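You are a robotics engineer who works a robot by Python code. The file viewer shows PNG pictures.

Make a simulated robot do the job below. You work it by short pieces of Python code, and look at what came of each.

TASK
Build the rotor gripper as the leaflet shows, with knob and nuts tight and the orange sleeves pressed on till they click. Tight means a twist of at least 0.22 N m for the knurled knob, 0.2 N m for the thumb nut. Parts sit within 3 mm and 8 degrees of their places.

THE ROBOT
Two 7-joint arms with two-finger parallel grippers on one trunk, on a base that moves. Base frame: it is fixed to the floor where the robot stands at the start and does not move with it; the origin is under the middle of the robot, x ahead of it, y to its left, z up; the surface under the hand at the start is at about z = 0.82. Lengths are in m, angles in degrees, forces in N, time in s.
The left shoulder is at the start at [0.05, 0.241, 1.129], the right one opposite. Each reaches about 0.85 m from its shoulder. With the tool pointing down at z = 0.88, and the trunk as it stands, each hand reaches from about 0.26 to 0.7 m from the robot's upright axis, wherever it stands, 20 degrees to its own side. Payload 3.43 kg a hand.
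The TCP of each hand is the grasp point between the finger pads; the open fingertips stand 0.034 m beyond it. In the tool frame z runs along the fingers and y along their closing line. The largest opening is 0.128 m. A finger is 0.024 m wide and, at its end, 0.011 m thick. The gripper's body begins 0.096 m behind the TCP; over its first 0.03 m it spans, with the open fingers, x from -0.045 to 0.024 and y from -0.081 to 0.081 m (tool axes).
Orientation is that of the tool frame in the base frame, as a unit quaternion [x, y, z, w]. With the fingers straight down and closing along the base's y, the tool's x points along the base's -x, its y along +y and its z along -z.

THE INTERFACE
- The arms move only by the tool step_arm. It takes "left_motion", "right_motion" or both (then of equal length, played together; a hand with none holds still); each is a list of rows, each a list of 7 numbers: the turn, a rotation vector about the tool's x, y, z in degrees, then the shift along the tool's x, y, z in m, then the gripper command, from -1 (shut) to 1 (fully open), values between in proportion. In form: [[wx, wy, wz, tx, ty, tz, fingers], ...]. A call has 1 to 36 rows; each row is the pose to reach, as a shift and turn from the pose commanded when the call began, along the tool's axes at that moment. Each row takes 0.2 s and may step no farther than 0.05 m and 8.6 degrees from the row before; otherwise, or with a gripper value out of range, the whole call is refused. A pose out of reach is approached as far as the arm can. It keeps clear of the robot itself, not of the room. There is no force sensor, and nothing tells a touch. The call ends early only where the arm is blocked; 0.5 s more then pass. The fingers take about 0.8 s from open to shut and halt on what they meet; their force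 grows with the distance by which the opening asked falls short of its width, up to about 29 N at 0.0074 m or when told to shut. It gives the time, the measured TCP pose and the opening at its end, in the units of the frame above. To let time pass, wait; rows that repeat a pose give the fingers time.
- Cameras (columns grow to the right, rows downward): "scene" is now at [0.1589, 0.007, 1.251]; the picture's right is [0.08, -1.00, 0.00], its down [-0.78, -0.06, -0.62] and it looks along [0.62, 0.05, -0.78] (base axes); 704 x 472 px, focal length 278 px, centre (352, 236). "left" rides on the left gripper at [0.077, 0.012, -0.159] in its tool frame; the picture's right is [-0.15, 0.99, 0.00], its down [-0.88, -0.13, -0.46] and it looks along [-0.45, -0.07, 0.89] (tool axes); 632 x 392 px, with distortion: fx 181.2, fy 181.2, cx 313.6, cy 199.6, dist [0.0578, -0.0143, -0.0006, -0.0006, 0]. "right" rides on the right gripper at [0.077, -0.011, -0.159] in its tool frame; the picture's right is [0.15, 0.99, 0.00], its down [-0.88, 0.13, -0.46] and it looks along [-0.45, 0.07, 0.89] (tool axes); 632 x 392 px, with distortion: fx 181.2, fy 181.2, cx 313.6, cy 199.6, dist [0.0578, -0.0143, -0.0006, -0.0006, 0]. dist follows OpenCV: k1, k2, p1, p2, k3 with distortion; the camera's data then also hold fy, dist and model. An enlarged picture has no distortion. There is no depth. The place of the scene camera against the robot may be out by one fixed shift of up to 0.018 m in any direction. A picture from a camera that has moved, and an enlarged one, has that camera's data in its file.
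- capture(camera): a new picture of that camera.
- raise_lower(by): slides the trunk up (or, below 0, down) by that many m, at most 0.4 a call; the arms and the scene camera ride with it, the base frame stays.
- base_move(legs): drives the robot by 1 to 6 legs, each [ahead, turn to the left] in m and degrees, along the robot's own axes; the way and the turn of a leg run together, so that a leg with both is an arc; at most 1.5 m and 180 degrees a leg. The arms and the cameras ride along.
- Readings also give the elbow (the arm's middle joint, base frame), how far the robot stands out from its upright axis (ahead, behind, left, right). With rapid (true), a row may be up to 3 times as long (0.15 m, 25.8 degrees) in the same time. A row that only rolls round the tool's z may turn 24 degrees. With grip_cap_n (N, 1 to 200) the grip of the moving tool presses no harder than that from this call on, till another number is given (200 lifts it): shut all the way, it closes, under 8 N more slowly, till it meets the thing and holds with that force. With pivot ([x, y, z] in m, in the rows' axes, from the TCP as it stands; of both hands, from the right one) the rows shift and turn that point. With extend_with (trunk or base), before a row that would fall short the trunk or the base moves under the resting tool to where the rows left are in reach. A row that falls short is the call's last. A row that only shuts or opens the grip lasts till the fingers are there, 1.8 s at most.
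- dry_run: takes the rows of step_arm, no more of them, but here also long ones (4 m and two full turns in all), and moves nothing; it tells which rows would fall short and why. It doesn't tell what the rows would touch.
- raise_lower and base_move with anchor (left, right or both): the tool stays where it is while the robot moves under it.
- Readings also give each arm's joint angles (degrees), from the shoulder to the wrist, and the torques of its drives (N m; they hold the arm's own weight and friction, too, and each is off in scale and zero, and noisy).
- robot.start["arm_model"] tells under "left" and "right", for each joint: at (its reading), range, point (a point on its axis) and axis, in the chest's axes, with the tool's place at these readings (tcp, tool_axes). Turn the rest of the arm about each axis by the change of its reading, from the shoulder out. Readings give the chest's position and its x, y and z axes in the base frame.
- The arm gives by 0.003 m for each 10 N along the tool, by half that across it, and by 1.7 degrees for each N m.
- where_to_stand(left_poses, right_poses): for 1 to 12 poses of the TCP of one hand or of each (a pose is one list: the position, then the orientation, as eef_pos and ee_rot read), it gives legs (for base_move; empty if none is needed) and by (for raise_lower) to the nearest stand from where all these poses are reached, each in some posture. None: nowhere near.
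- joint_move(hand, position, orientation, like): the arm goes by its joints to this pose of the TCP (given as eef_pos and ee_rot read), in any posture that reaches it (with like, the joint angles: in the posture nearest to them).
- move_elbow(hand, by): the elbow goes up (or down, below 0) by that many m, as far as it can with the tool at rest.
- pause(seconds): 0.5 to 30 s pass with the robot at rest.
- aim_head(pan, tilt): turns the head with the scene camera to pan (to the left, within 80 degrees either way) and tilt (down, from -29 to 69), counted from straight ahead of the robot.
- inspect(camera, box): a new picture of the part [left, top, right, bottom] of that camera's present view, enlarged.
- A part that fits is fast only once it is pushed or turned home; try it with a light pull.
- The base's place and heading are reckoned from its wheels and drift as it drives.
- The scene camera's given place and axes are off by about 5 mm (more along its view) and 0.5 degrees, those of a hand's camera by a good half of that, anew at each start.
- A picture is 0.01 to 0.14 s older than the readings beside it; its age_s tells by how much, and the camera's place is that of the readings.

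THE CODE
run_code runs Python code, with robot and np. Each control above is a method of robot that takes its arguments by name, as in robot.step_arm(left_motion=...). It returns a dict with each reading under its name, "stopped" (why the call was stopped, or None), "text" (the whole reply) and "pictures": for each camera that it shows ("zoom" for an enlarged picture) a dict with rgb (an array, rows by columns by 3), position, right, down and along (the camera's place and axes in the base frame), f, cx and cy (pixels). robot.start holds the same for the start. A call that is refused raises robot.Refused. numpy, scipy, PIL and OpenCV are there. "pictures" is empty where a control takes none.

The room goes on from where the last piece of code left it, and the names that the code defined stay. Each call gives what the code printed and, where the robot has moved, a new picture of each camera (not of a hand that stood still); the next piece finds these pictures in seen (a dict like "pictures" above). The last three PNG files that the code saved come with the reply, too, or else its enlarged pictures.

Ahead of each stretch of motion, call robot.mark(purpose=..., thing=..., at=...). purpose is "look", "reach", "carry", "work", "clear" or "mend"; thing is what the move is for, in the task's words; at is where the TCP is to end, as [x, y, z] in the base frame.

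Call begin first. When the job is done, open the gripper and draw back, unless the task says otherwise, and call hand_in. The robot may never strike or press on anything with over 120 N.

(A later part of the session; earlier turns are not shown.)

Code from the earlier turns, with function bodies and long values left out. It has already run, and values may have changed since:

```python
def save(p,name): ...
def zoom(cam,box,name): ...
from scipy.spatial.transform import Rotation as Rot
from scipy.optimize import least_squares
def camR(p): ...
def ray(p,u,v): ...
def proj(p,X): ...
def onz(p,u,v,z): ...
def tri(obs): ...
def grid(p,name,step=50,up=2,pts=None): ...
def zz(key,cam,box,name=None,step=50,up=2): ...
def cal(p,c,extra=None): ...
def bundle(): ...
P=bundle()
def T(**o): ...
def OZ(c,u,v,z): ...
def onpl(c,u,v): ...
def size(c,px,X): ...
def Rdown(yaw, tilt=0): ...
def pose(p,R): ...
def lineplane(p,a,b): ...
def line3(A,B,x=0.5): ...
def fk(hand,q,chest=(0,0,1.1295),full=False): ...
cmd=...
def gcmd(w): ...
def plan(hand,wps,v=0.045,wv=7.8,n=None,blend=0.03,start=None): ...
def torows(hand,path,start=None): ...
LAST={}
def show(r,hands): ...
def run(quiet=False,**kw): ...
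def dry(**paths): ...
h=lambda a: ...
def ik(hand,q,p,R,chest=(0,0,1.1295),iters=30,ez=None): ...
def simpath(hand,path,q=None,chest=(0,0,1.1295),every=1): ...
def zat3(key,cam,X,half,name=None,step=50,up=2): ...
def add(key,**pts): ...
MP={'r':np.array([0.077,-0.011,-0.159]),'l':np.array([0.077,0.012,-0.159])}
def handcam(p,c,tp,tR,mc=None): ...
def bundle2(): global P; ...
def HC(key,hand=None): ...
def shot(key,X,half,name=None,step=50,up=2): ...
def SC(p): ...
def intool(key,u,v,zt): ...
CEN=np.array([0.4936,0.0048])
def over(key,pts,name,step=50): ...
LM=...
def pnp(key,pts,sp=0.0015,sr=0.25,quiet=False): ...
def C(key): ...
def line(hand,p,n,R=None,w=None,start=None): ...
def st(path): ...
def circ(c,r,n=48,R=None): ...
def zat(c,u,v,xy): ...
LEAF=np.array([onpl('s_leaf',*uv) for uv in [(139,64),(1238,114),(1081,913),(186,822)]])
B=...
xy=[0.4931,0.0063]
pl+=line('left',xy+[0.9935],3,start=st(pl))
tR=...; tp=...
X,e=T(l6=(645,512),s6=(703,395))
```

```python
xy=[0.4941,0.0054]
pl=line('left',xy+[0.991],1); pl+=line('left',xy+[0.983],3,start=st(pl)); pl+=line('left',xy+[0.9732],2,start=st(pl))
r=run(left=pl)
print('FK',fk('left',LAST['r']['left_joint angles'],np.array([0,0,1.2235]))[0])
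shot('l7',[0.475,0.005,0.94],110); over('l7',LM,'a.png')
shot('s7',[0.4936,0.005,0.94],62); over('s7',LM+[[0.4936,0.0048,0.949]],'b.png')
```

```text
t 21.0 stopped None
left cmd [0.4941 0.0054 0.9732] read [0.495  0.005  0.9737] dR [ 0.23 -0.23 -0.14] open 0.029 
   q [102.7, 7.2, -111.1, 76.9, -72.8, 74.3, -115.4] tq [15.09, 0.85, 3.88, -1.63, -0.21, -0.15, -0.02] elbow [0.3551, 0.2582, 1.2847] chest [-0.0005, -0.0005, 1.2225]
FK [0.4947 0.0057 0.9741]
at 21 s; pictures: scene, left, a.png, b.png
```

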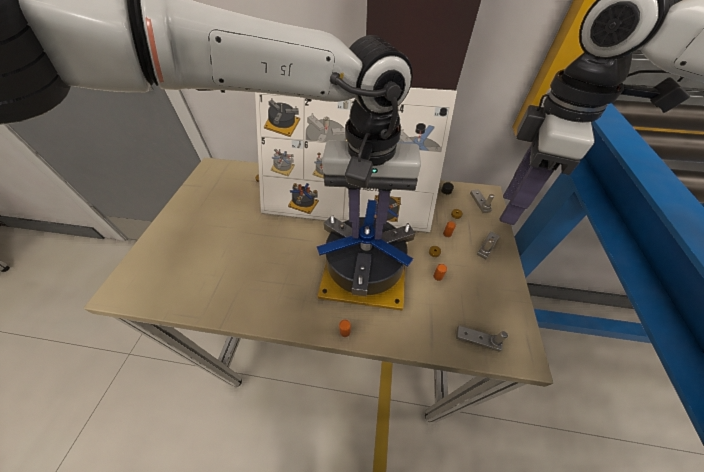

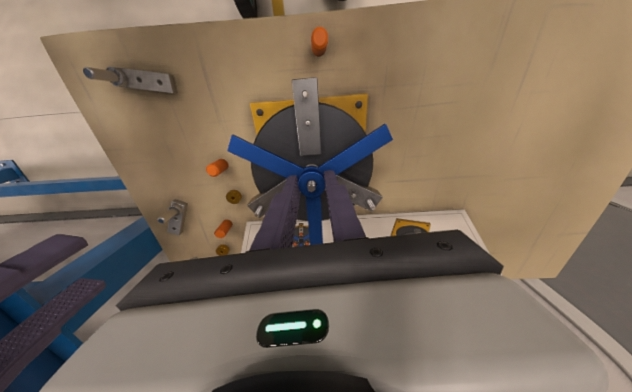

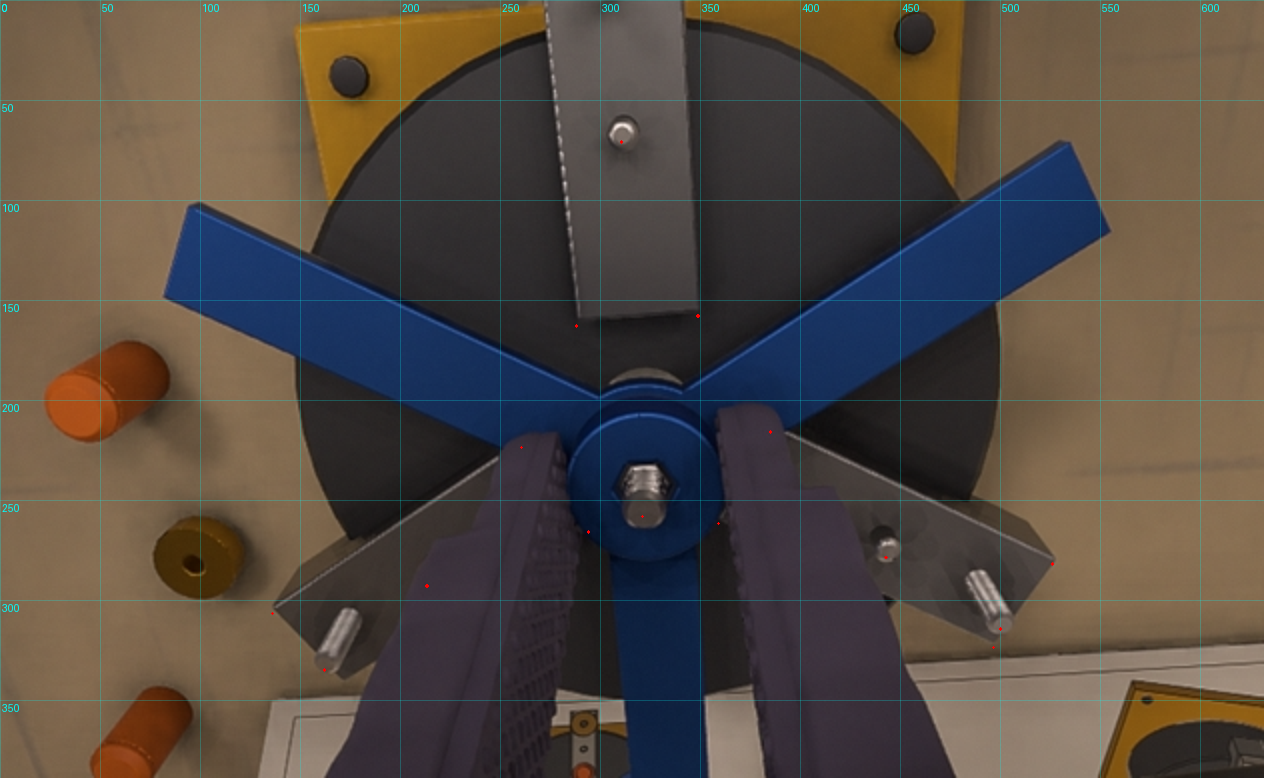

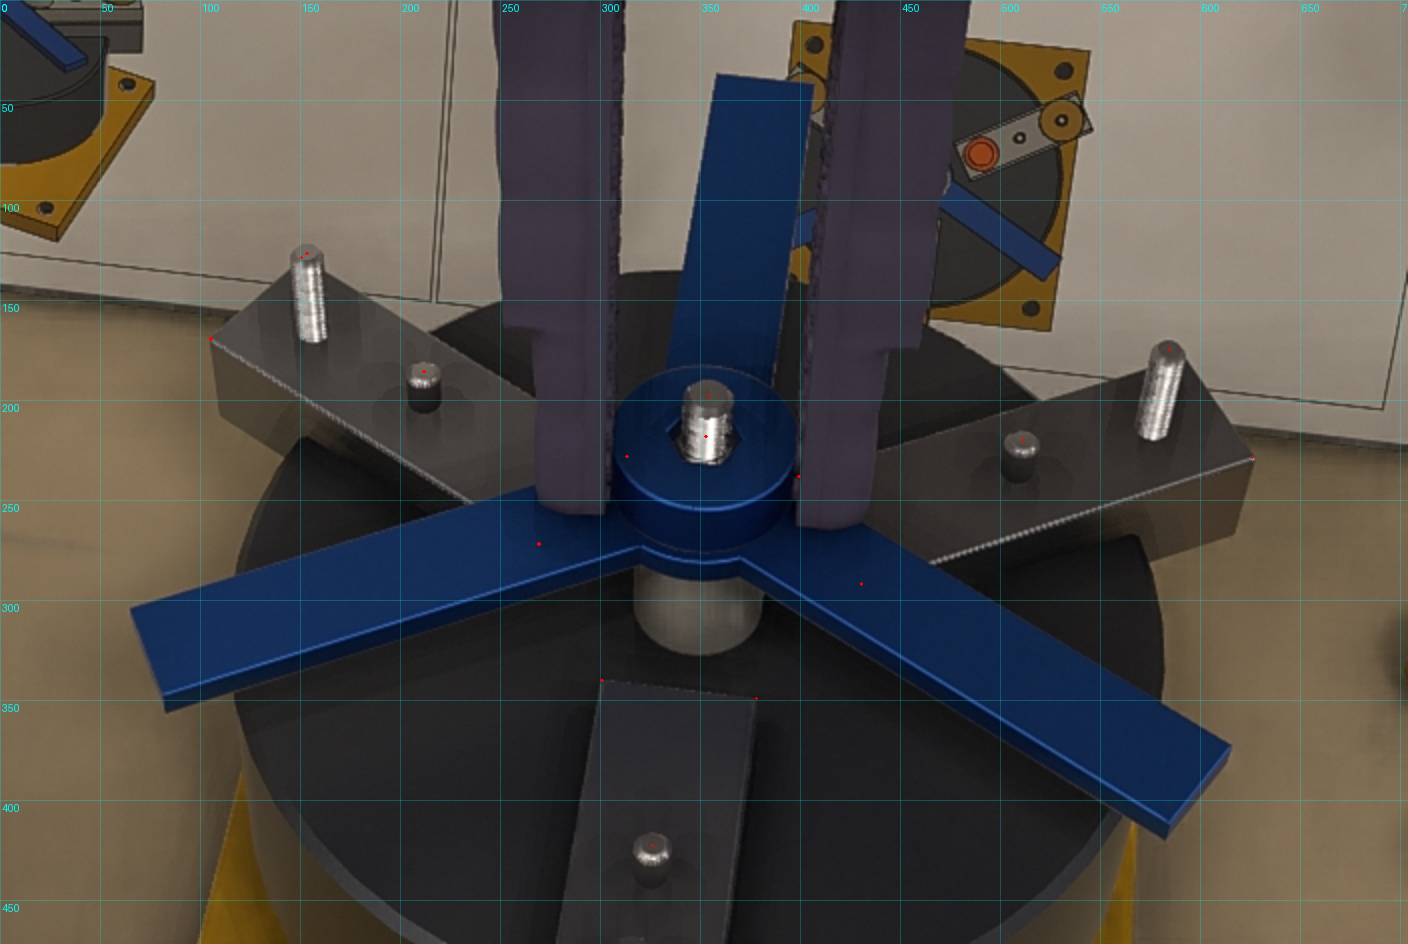

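```python
robot.mark(purpose='clear',thing='blue rotor',at=[0.53,0.35,1.02])
pl=[(cmd['left']['p'],cmd['left']['R'],0.042)]
pl+=plan('left',[([0.4941,0.0054,1.02],None,0.045),([0.506,0.12,1.025],Rdown(88),0.045),([0.518,0.235,1.025],Rdown(177),0.045),([0.53,0.35,1.02],Rdown(265),0.045)],blend=0.015,wv=20,start=st(pl))
print(len(pl)); d=dry(left=pl); assert 'every row is in reach' in d['text']
r=run(left=pl,rapid=True); print(r['text'])
shot('r8',[0.72,-0.17,0.85],90,'a.png'); shot('l8',[0.74,0.29,0.85],90,'b.png'); shot('s8',[0.4936,0.005,0.92],75); over('s8',LM,'c.png')
```

```text
18
every row is in reach
t 25.5 stopped None
left cmd [0.53 0.35 1.02] read [0.5293 0.3527 1.0193] dR [-0.17 -0.15 -0.22] open 0.0449 
   q [115.1, 48.2, -124.0, 80.4, -71.0, 78.7, 110.6] tq [15.49, -3.14, 4.45, -1.8, -0.22, 0.09, -0.06] elbow [0.2524, 0.4611, 1.3088] chest [-0.0009, 0.0007, 1.2237]
t: 25.5
left_eef_pos: [0.5293, 0.3527, 1.0193]
left_ee_rot: [0.736, 0.677, 0.0, 0.002]
left_opening: 0.0449
left_joint angles: [115.1, 48.2, -124.0, 80.4, -71.0, 78.7, 110.6]
left_joint torques: [15.49, -3.14, 4.45, -1.8, -0.22, 0.09, -0.06]
left_elbow: [0.2524, 0.4611, 1.3088]
right_eef_pos: [0.5299, -0.2394, 1.0194]
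right_ee_rot: [-0.573, 0.819, 0.0, -0.001]
right_opening: 0.0498
right_joint angles: [94.6, 40.8, -91.5, 83.7, 93.2, -92.0, -27.0]
right_joint torques: [16.05, -1.34, 5.88, -0.3, 0.01, -0.03, 0.1]
right_elbow: [0.2973, -0.4302, 1.2415]
left joints allow a turn about the tool's z of: [280.0, -60.0]
trunk travel left (down, up): [-0.395, 0.006]
robot x, y, heading: [-0.0014, 0.0023, -0.1]
stands out: [0.599, 0.28, 0.532, 0.492]
chest position: [-0.0009, 0.0007, 1.2237]
chest axes: [[1.0, 0.0, 0.0], [0.0, 1.0, -0.0001], [0.0, 0.0001, 1.0]]
head pan, tilt: [4.5, 51.3]
at 26 s; pictures: scene, left, a.png, b.png, c.png
```

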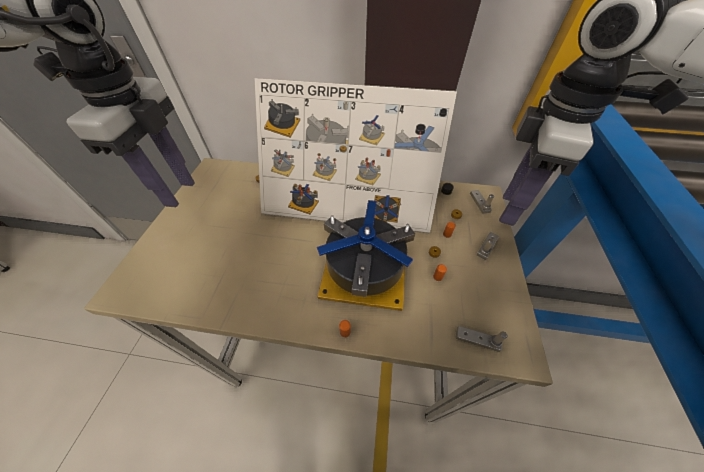

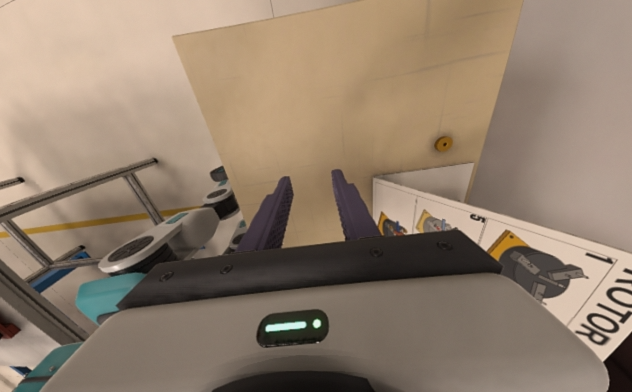

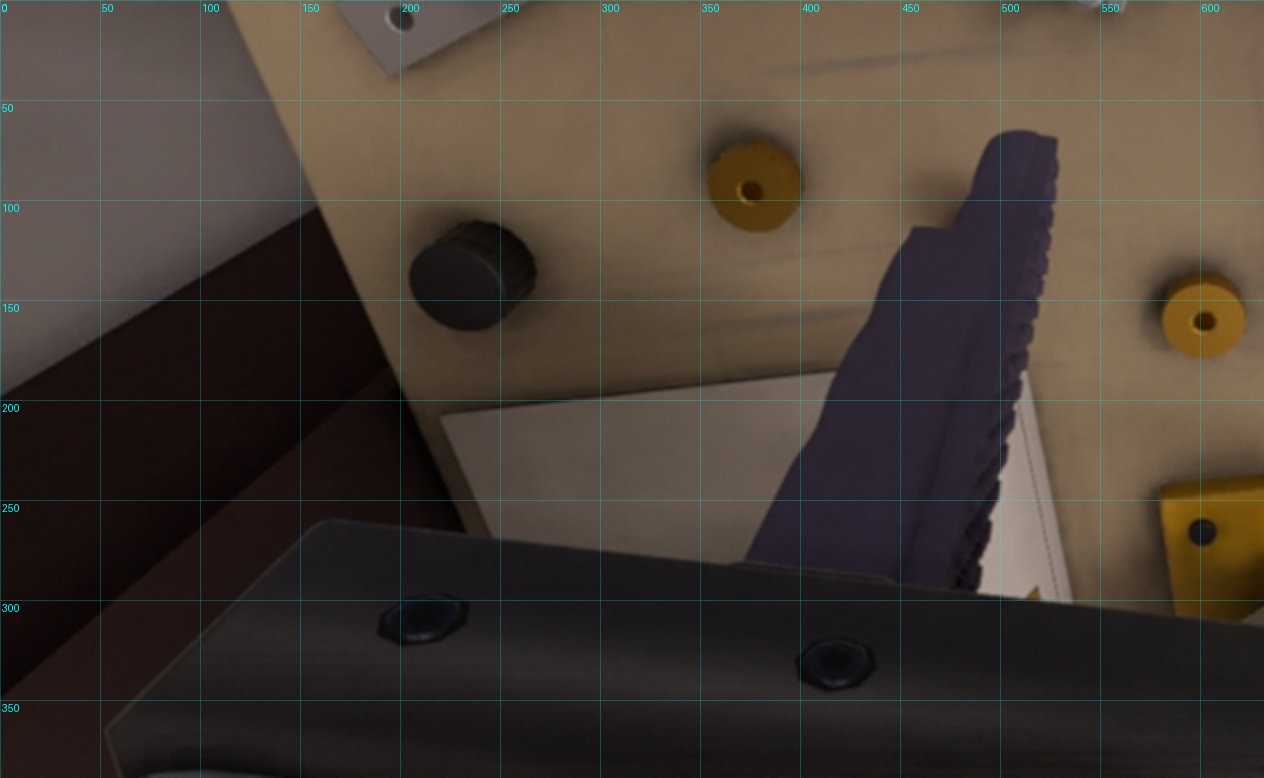

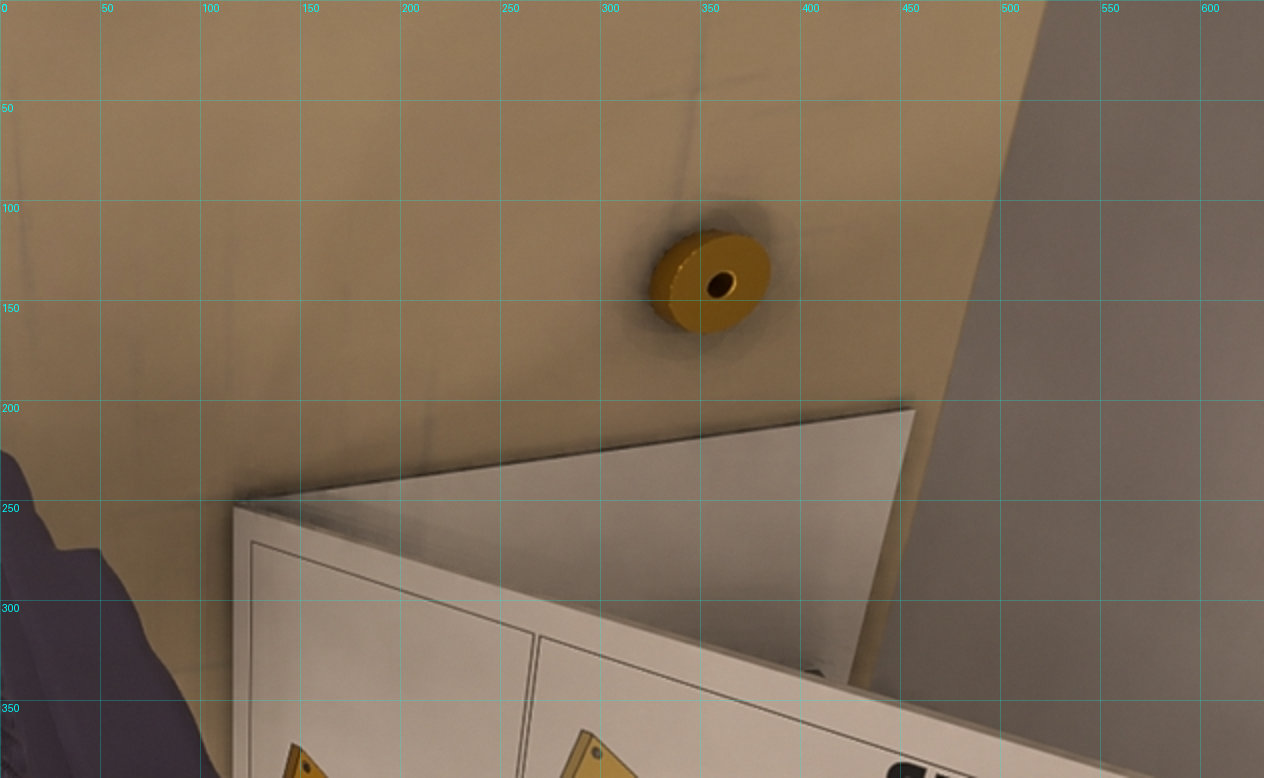

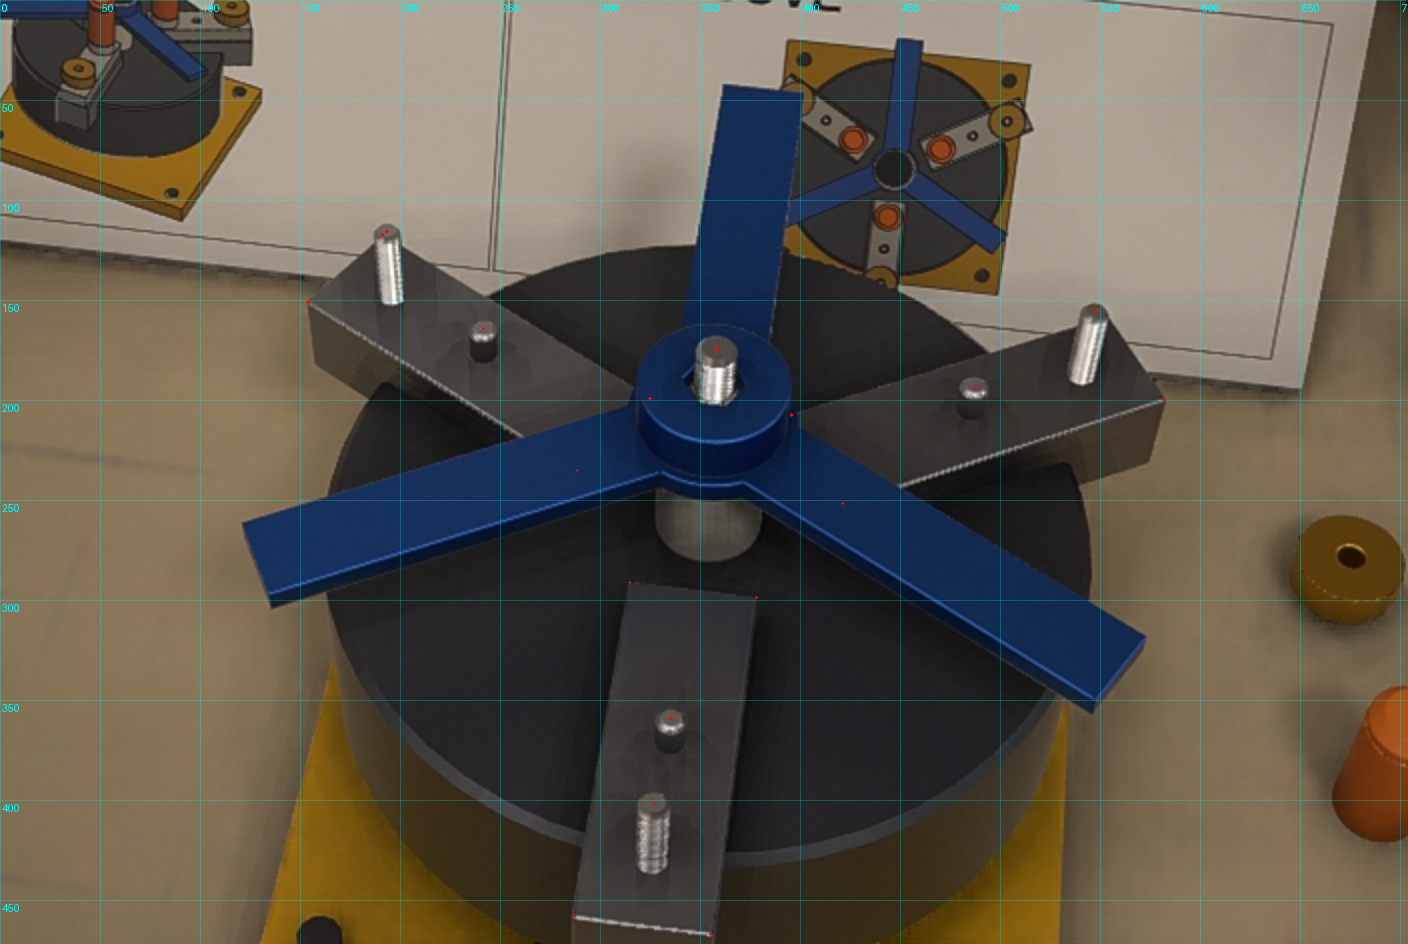

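```python
pr_=robot.capture(camera='right')['pictures']['right']; pl_=robot.capture(camera='left')['pictures']['left']
Rr=handcam(pr_,'r',cmd['right']['p'],cmd['right']['R']); Ll=handcam(pl_,'l',cmd['left']['p'],cmd['left']['R'])
for nm,c,uvs in (('R',Rr,[(532,263),(550,210),(577,160),(580,305)]),('L',Ll,[(115,278),(80,290),(85,320),(60,345)])):
    for uv in uvs: print(nm,uv,[onz(c,*uv,z).round(3) for z in (0.78,0.82,0.9)])
print('nutC',OZ('l8',721,284,0.8346),'knob',OZ('r8',456,291,0.839),'nutB',OZ('r8',750,191,0.8346))
d=0.145; ch=np.array([d,0,1.2235])
def graspT(X,R,depth): return np.array(X)-R.apply([0,0,depth])
for hand,X,R in (('right',[0.7585,-0.2078,0.825],Rdown(85,8)),('left',[0.7657,0.311,0.8245],Rdown(265,10)),('left',[0.7657,0.311,0.8245],Rdown(275,11))):
    s0=dict(cmd[hand]); s0['p']=s0['p']+[d,0,0]; g=graspT(X,R,0.034)
    simpath(hand,plan(hand,[(g-R.apply([0,0,0.06]),R,None),(g,R,None)],start=s0),chest=ch,every=3)
```

```text
R (532, 263) [array([-0.021,  0.219,  0.78 ]), array([0.032, 0.166, 0.82 ]), array([0.139, 0.06 , 0.9  ])]
R (550, 210) [array([-0.008,  0.034,  0.78 ]), array([ 0.044, -0.001,  0.82 ]), array([ 0.148, -0.071,  0.9  ])]
R (577, 160) [array([-0.019, -0.092,  0.78 ]), array([ 0.034, -0.115,  0.82 ]), array([ 0.141, -0.159,  0.9  ])]
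R (580, 305) [array([-0.239,  0.46 ,  0.78 ]), array([-0.164,  0.383,  0.82 ]), array([-0.014,  0.229,  0.9  ])]
L (115, 278) [array([-0.134,  0.104,  0.78 ]), array([-0.065,  0.136,  0.82 ]), array([0.072, 0.201, 0.9  ])]
L (80, 290) [array([-0.27 ,  0.084,  0.78 ]), array([-0.187,  0.118,  0.82 ]), array([-0.023,  0.186,  0.9  ])]
L (85, 320) [array([-0.37, -0.05,  0.78]), array([-0.277, -0.002,  0.82 ]), array([-0.093,  0.093,  0.9  ])]
L (60, 345) [array([-0.583, -0.164,  0.78 ]), array([-0.47 , -0.105,  0.82 ]), array([-0.243,  0.013,  0.9  ])]
nutC [0.7659 0.3088 0.8346] knob [ 0.7595 -0.2064  0.839 ] nutB [ 0.665  -0.2172  0.8346]
0 [ 0.6842 -0.2379  1.0086] [ 93.  40. -91.  81.  93. -90. -30.] elbow [ 0.445 -0.425  1.238] 0.0
3 [ 0.7469 -0.2229  0.9282] [ 84.  30. -91.  58.  94. -80. -56.] elbow [ 0.473 -0.378  1.194] 0.0
6 [ 0.7581 -0.2125  0.8587] [ 77.  24. -91.  47.  93. -74. -63.] elbow [ 0.48  -0.346  1.159] 0.0
0 [0.6851 0.3475 1.0087] [ 113.   46. -123.   77.  -70.   78.  109.] elbow [0.408 0.454 1.3  ] 0.0
3 [0.7546 0.33   0.929 ] [  94.   32. -118.   45.  -60.   75.   91.] elbow [0.467 0.392 1.233] 0.0
6 [0.7662 0.3169 0.858 ] [  83.   24. -116.   28.  -57.   72.   84.] elbow [0.483 0.35  1.18 ] 0.0
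0 [0.6848 0.3477 1.0086] [ 113.   46. -123.   77.  -70.   78.  110.] elbow [0.407 0.454 1.3  ] 0.0
3 [0.7523 0.3313 0.9283] [  95.   35. -118.   49.  -59.   72.  101.] elbow [0.46  0.403 1.237] 0.0
6 [0.7651 0.3175 0.8579] [  84.   27. -116.   35.  -57.   68.   96.] elbow [0.477 0.367 1.187] 0.0
at 26 s; pictures: none, as the robot has not moved
```

```python
def scene_pose():
    p=robot.capture(camera='scene')['pictures']['scene']; return np.array(p['position']),Rot.from_matrix(camR(p))
CH={'p':np.array([0,0,1.2235]),'R':Rot.identity()}
def drive(legs):
    p0,R0=scene_pose(); r=robot.base_move(legs=legs); LAST['r']=r; p1,R1=scene_pose()
    dR=Rot.from_euler('z',(R1*R0.inv()).as_rotvec()[2]); t=p1-dR.apply(p0); print('moved',t,np.degrees(dR.as_rotvec()))
    for c in list(cmd.values())+[CH]: c['p']=dR.apply(c['p'])+t; c['R']=dR*c['R']
    show(r,cmd); print(r['robot x, y, heading']); return r
robot.mark(purpose='reach',thing='black knurled knob (right hand) and far thumb nut (left hand)',at=[0.758,-0.2125,0.859])
r=drive([[0.14,0]])
shot('s9',[0.4936,0.005,0.92],95); over('s9',LM+['scrL','scrR'],'a.png')
shot('s9b',[0.65,-0.22,0.84],90); over('s9b',['nutA','nutB','slB','knob','jC_post','jB_post','leafBR'],'b.png')
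```

```text
moved [ 0.144   0.0007 -0.0001] [ 0.      0.     -0.0529]
t 27.1 stopped None
left cmd [0.6743 0.3503 1.0199] read [0.6736 0.3522 1.0183] dR [-0.08  0.08 -0.11] open 0.0449 
   q [115.2, 48.1, -124.1, 80.4, -71.1, 78.7, 110.7] tq [15.1, -2.37, 4.49, -2.15, -0.14, 0.05, -0.08] elbow [0.3971, 0.4598, 1.3084] chest [0.1435, 0.0006, 1.2243]
right cmd [ 0.6738 -0.2397  1.0199] read [ 0.6733 -0.2386  1.0187] dR [-0.13  0.19 -0.01] open 0.0498 
   q [94.6, 40.8, -91.5, 83.7, 93.2, -92.0, -27.0] tq [16.07, -0.61, 6.27, -0.6, 0.03, -0.06, 0.07] elbow [0.4398, -0.4285, 1.2419] chest [0.1435, 0.0006, 1.2243]
[0.1432, 0.0022, 0.1]
at 27 s; pictures: scene, right, left, a.png, b.png
```

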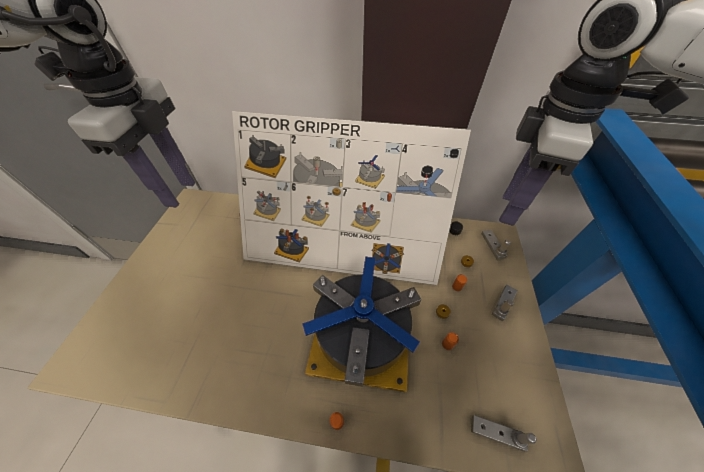

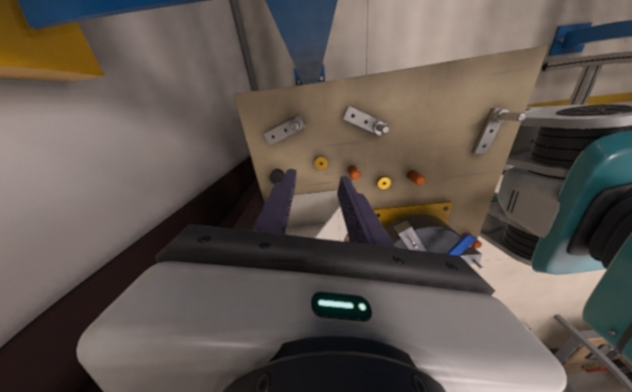

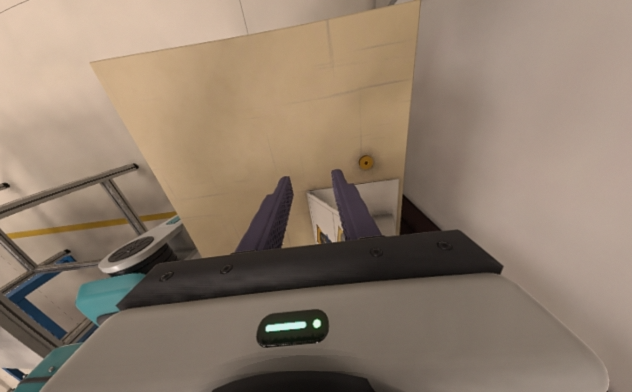

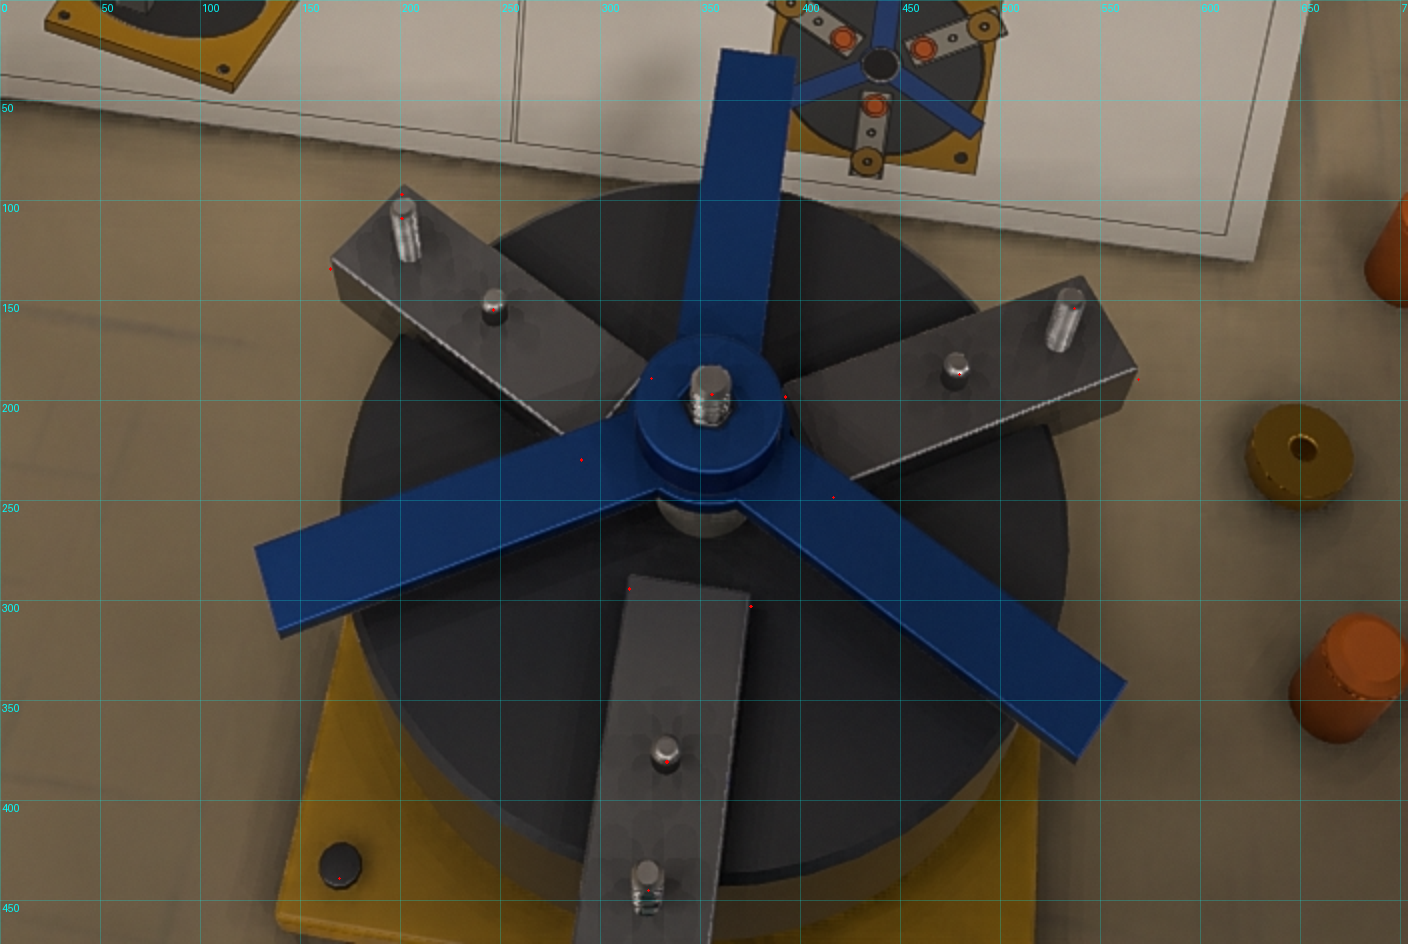

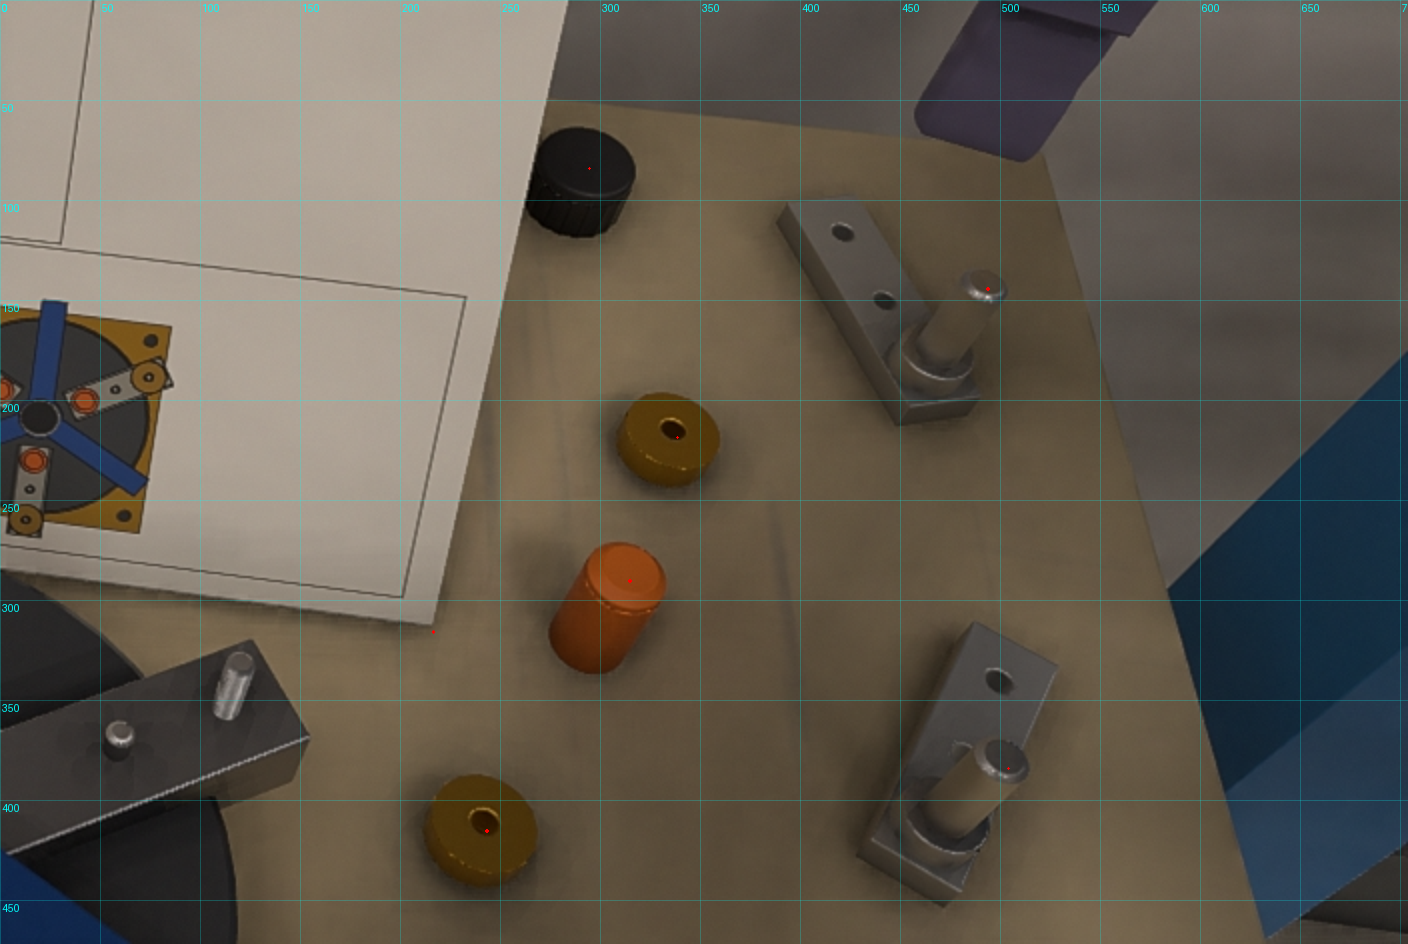

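```python
def reloc(obs):
    global LEAF,CEN
    items=[(c,k,uv) for c,d in obs.items() for k,uv in d.items()]; c0=np.r_[CEN,0]
    def tf(x,X): return Rot.from_euler('z',x[2]).apply(X-c0)+c0+[x[0],x[1],0]
    def res(x): return np.concatenate([proj(C(c),tf(x,P[k]))*2-np.array(uv) for c,k,uv in items])
    s=least_squares(res,np.zeros(3),x_scale=0.001,loss='soft_l1'); print('shift mm',s.x[:2]*1000,'deg',np.degrees(s.x[2]),'res',s.fun.round(0).tolist())
    for k in P: P[k]=tf(s.x,P[k])
    LEAF=tf(s.x,LEAF); CEN=tf(s.x,c0)[:2]; return s.x
P['nutC']=np.array([0.7659,0.3102,0.8346]); P['knob']=np.array([0.7588,-0.2074,0.839]); P['nutB']=np.array([0.665,-0.2173,0.8346])
x=reloc({'s9':dict(L_stud=(403,205),L_pin=(495,298),L_on=(332,258),L_of=(404,184),R_stud=(1072,297),R_pin=(958,361),R_on=(1137,368),R_if=(785,384),F_iL=(630,575),F_iR=(750,594),F_pin=(666,748),F_stud=(648,873),C=(711,381),scrL=(340,863),nutA=(1303,447),slA=(1367,651)),
 's9b':dict(nutB=(673,429),slB=(627,569),nutA=(484,821),jB_post=(1003,757),jC_post=(985,281),leafBR=(433,622))})
print(P['knob'],OZ('s9b',586,162,0.839),P['nutC'],CEN,LEAF)
RK_=Rdown(85,8); RN_=Rdown(270,10)
gk=graspT([*P['knob'][:2],0.826],RK_,0.034); gn=graspT([*P['nutC'][:2],0.825],RN_,0.034)
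pr=plan('right',[(gk-RK_.apply([0,0,0.10])+[-0.01,-0.005,0],RK_,0.055),(gk-RK_.apply([0,0,0.045]),RK_,0.052)],v=0.035,blend=0.02)
pl=plan('left',[(gn-RN_.apply([0,0,0.10])+[-0.01,0.005,0],RN_,0.05),(gn-RN_.apply([0,0,0.045]),RN_,0.048)],v=0.035,blend=0.02,n=len(pr))
print(len(pr),gk,gn); d=dry(left=pl,right=pr)
```

```text
shift mm [2.9027 0.2612] deg -0.046159308455312825 res [-0.0, 2.0, -1.0, -0.0, -1.0, -0.0, -1.0, -1.0, 1.0, -0.0, 0.0, 1.0, -1.0, -0.0, -1.0, 1.0, -1.0, 0.0, 0.0, -2.0, 0.0, -1.0, -0.0, -0.0, 0.0, -0.0, 0.0, 2.0, 0.0, -0.0, 4.0, -2.0, 0.0, -1.0, 1.0, 3.0, 0.0, -1.0, 1.0, 1.0, -0.0, 0.0, -1.0, 1.0]
[ 0.7615 -0.2074  0.839 ] [ 0.761  -0.2071  0.839 ] [0.769  0.3102 0.8346] [0.4965 0.0051] [[ 0.7908  0.2615  1.0866]
 [ 0.7549 -0.1577  1.0868]
 [ 0.6072 -0.1458  0.8268]
 [ 0.6423  0.2744  0.8251]]
7 [ 0.7611 -0.2121  0.8597] [0.769  0.3161 0.8585]
every row is in reach
at 27 s; pictures: scene
```

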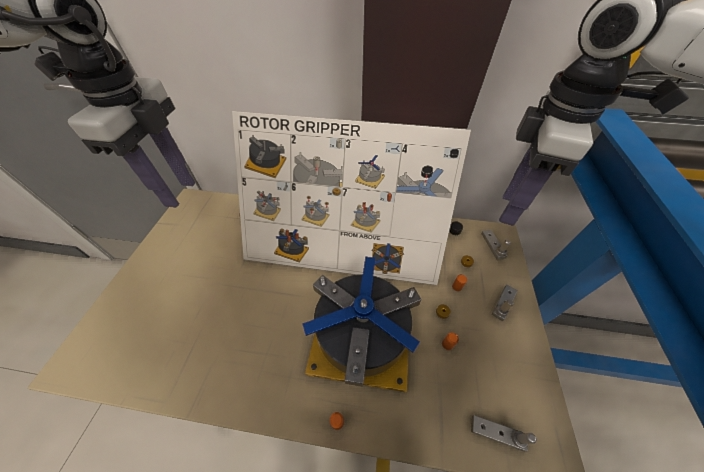

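```python
def hand_pts(hand):
    g=[np.array([x,y,z]) for x in np.linspace(-0.045,0.028,5) for y in np.linspace(-0.081,0.081,9) for z in np.linspace(-0.165,-0.096,5)]
    g+=[np.array([0.048*np.cos(a),0.048*np.sin(a),z]) for a in np.linspace(0,6.28,16) for z in np.linspace(-0.275,-0.165,8)]
    g+=[MP[hand[0]]+np.array([x,y,z]) for x in (-.025,.03) for y in (-.025,.025) for z in (-.04,.015)]
    g+=[np.array([x,y,z]) for x in (-.012,.012) for y in (-.045,.045) for z in np.linspace(-.096,.034,6)]
    return np.array(g)
def clear(hand,path):
    H=hand_pts(hand); o=LEAF[2]; e1=LEAF[3]-o; e2=LEAF[1]-o; dl=dc=9
    for p,R,w in path:
        X=R.apply(H)+p; a=np.clip((X-o)@e1/(e1@e1),0,1); b=np.clip((X-o)@e2/(e2@e2),0,1)
        dl=min(dl,np.linalg.norm(X-o-np.outer(a,e1)-np.outer(b,e2),axis=1).min())
        dy=np.maximum(X[:,1]-(-0.365-0.082*(X[:,0]-0.3)),0); dz=np.maximum(X[:,2]-1.075,0); dc=min(dc,np.hypot(dy,dz).min())
    return round(dl,3),round(dc,3)
print(clear('right',pr+line('right',gk,4,start=st(pr))),clear('left',pl+line('left',gn,4,start=st(pl))))
if min(clear('right',pr)+clear('left',pl))>0.015:
    r=run(left=pl,right=pr)
    shot('r10',P['knob']+[-0.03,0,0],100); over('r10',['knob','nutB','slB'],'a.png')
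    shot('l10',P['nutC'],53); over('l10',['nutC'],'b.png')
    shot('s10',P['knob']+[0,0,0.12],110,'c.png')
```

```text
(np.float64(0.022), np.float64(0.046)) (np.float64(0.022), np.float64(0.685))
t 29.6 stopped None
left cmd [0.769  0.324  0.9028] read [0.768  0.3262 0.904 ] dR [-0.25  0.18 -0.06] open 0.0482 
   q [88.9, 28.2, -115.5, 35.8, -58.8, 73.5, 92.2] tq [18.66, 0.78, 2.34, -1.77, -0.01, -0.05, -0.02] elbow [0.4762, 0.3736, 1.2091] chest [0.1435, 0.0006, 1.2243]
right cmd [ 0.7606 -0.2183  0.9042] read [ 0.7611 -0.2171  0.9032] dR [-0.09  0.13  0.2 ] open 0.0528 
   q [80.4, 25.0, -88.3, 49.0, 92.1, -78.9, -61.8] tq [18.67, 0.04, 4.57, 0.47, 0.12, 0.05, 0.1] elbow [0.4769, -0.352, 1.179] chest [0.1435, 0.0006, 1.2243]
at 30 s; pictures: scene, right, left, a.png, b.png, c.png
```

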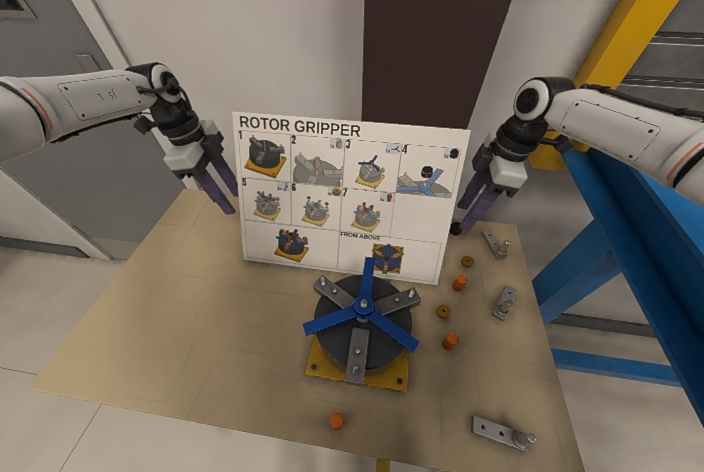

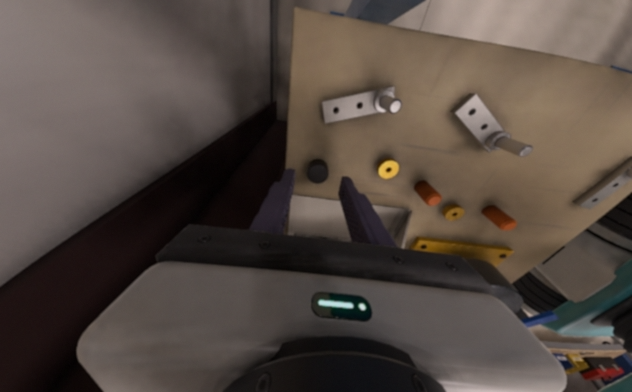

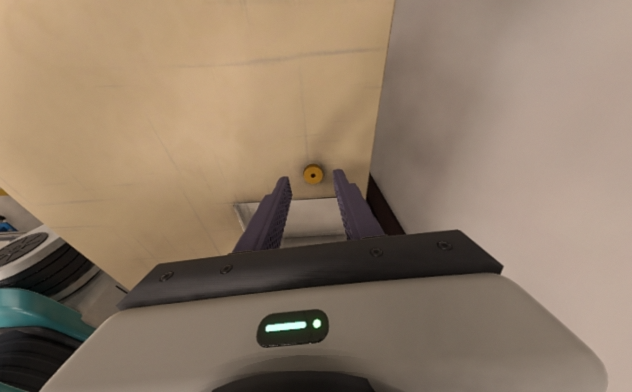

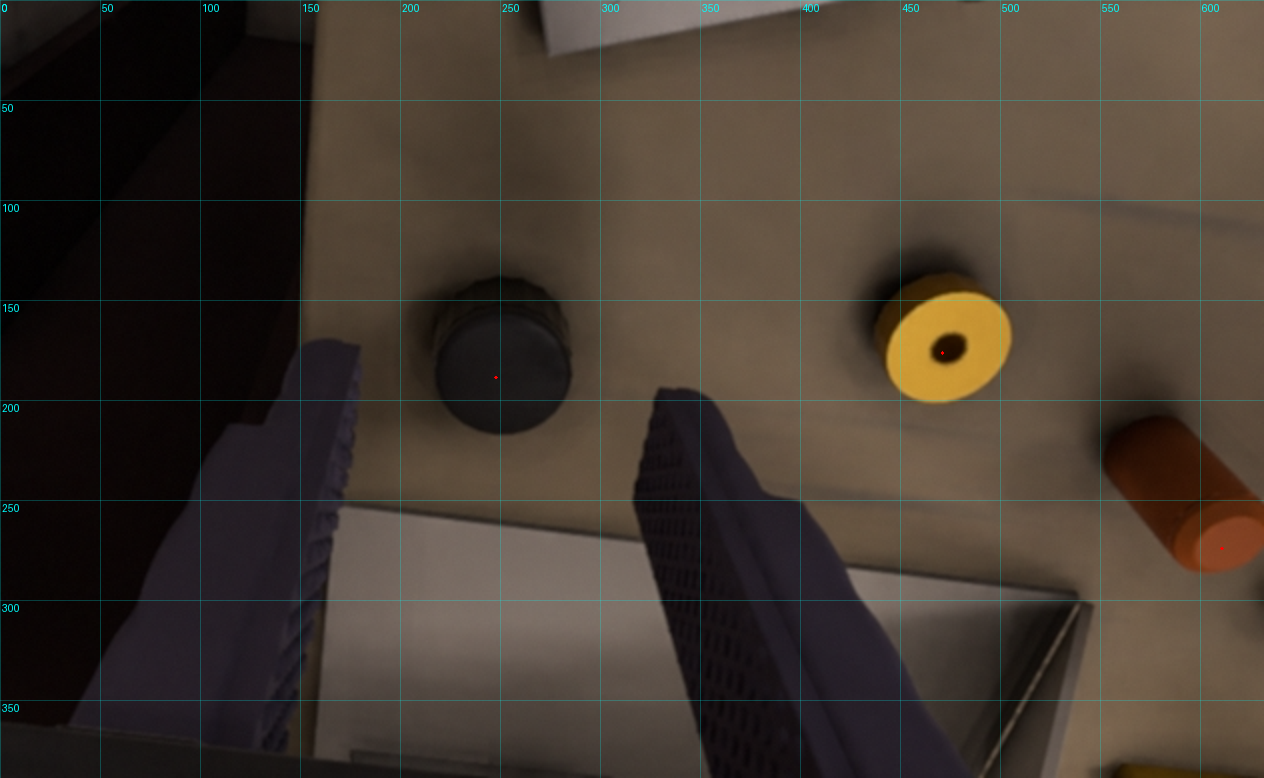

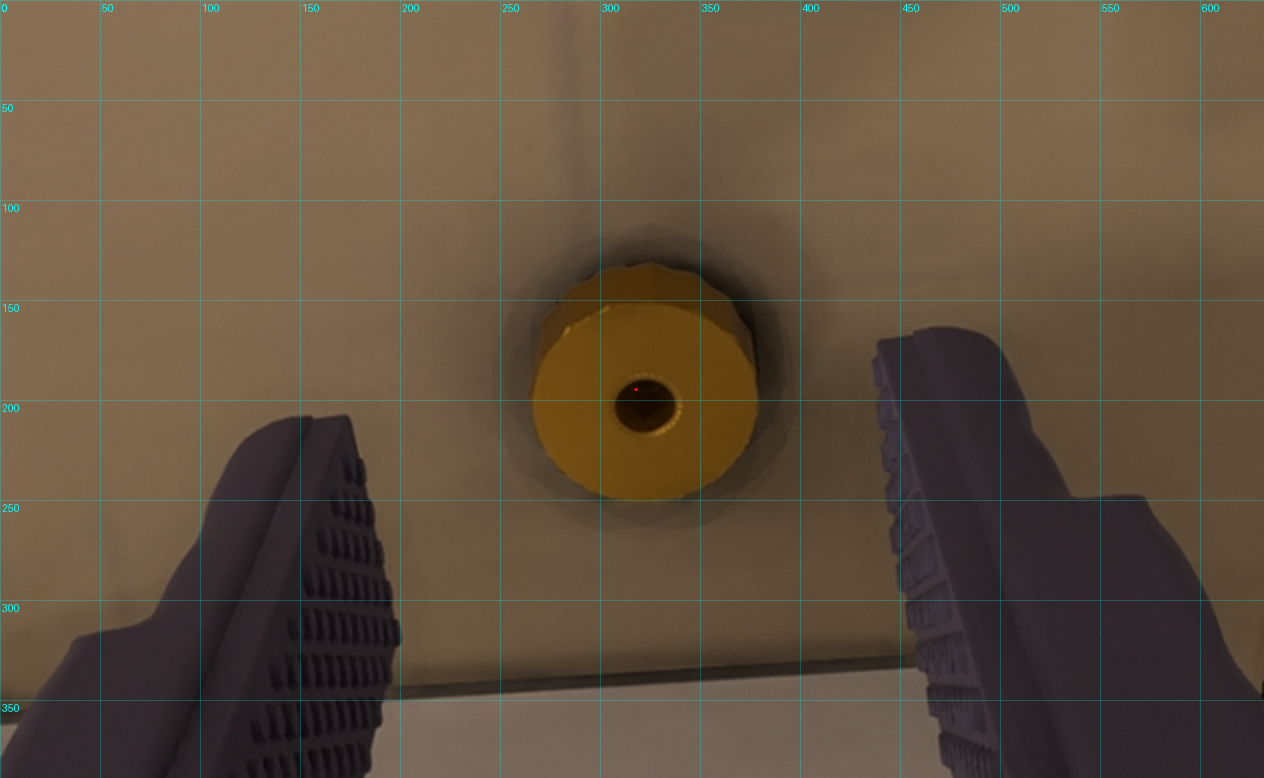

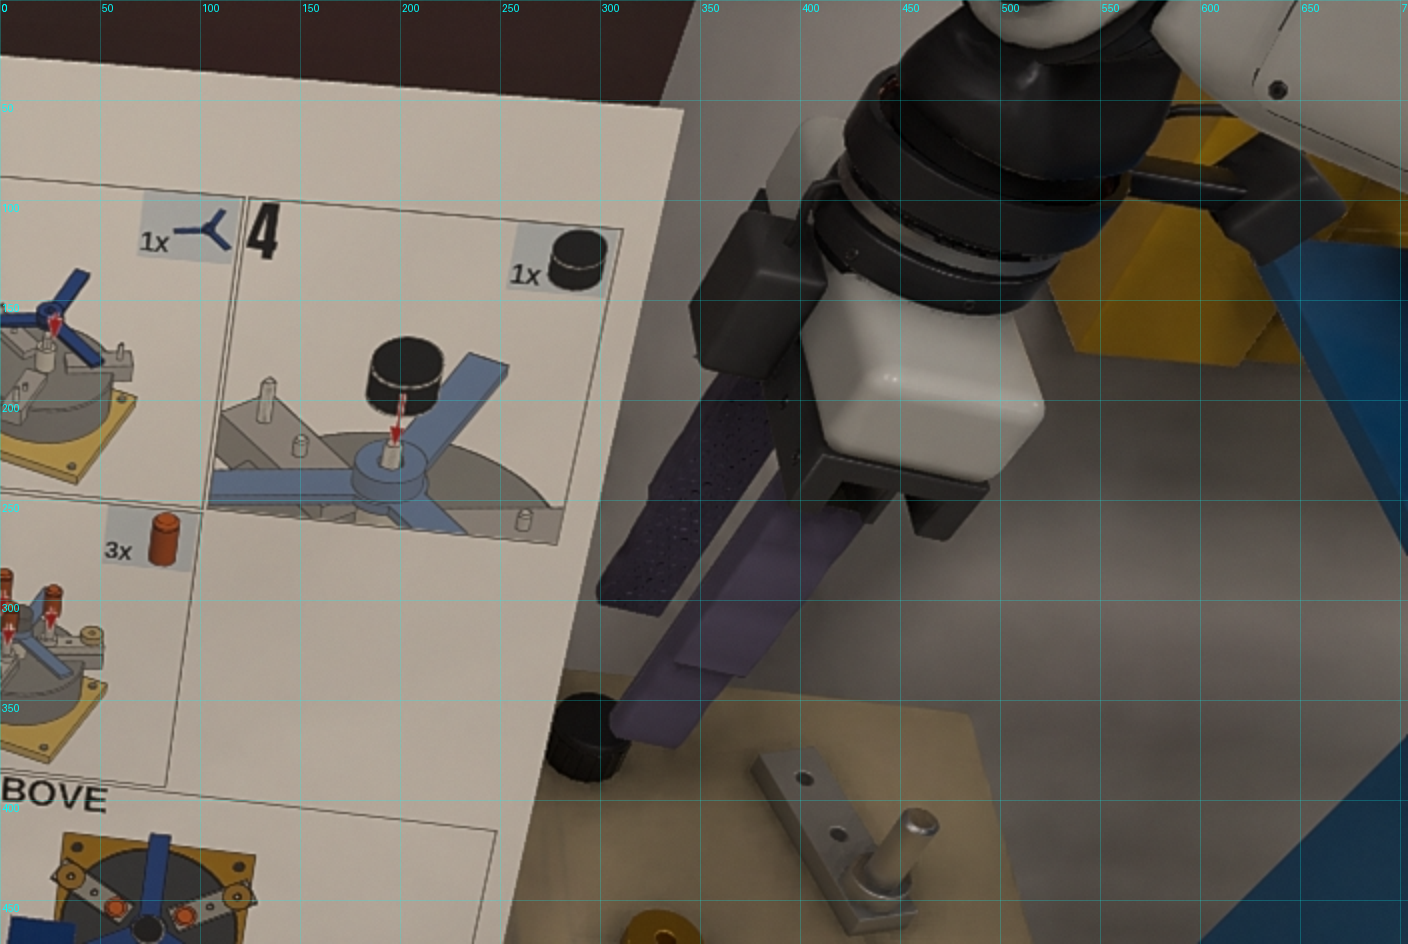

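```python
k=OZ('r10',504,374,0.839); nn=OZ('l10',645,403,0.8346); print(k,nn)
print('nut bottom check',zat('l10',650,263,nn+[0,0.0127,0]))
k=(k*0.7+P['knob']*0.3); nn=(nn*0.7+P['nutC']*0.3)
gk=graspT([*k[:2],0.8262],RK_,0.034); gn=graspT([*nn[:2],0.8252],RN_,0.034)
pr=plan('right',[(gk,RK_,0.046)],v=0.015); pl=plan('left',[(gn,RN_,0.042)],v=0.015,n=len(pr))
pr+=[(gk,RK_,0.0)]; pl+=[(gn,RN_,0.0)]
r=run(left=pl,right=pr)
def FK(hand,r=None):
    r=r or LAST['r']; t,R=fk(hand,r[hand+'_joint angles'],np.zeros(3)); return CH['R'].apply(t)+CH['p'],CH['R']*R
for hnd in cmd: print(hnd,'FK-cmd',(FK(hnd)[0]-cmd[hnd]['p'])*1000)
shot('r11',P['knob']+[-0.03,0,0],100); over('r11',['knob','nutB','slB'],'a.png')
shot('l11',P['nutC'],53); over('l11',['nutC'],'b.png')
shot('r11b',P['knob'],53,'c.png')
```

```text
[ 0.7599 -0.2083  0.839 ] [0.7698 0.3084 0.8346]
nut bottom check [0.7723 0.3208 0.8256]
t 31.9 stopped None
left cmd [0.7696 0.3148 0.8587] read [0.7687 0.3169 0.8592] dR [-0.17  0.1  -0.07] open 0.0247 
   q [82.9, 24.2, -114.5, 29.0, -58.2, 71.1, 89.4] tq [19.11, 1.23, 1.88, -2.01, 0.02, 0.0, -0.03] elbow [0.4811, 0.3497, 1.1786] chest [0.1435, 0.0006, 1.2246]
right cmd [ 0.76   -0.2127  0.8599] read [ 0.7604 -0.2123  0.8581] dR [-0.26 -0.03  0.14] open 0.0285 
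   q [76.8, 22.4, -90.1, 44.6, 92.4, -74.3, -64.0] tq [18.44, -0.44, 4.18, 0.05, 0.13, 0.07, 0.1] elbow [0.4787, -0.3401, 1.1556] chest [0.1435, 0.0006, 1.2246]
left FK-cmd [-1.0027  2.0332 -1.1293]
right FK-cmd [ 0.0182 -0.4343 -2.9279]
at 32 s; pictures: scene, right, left, a.png, b.png, c.png
```

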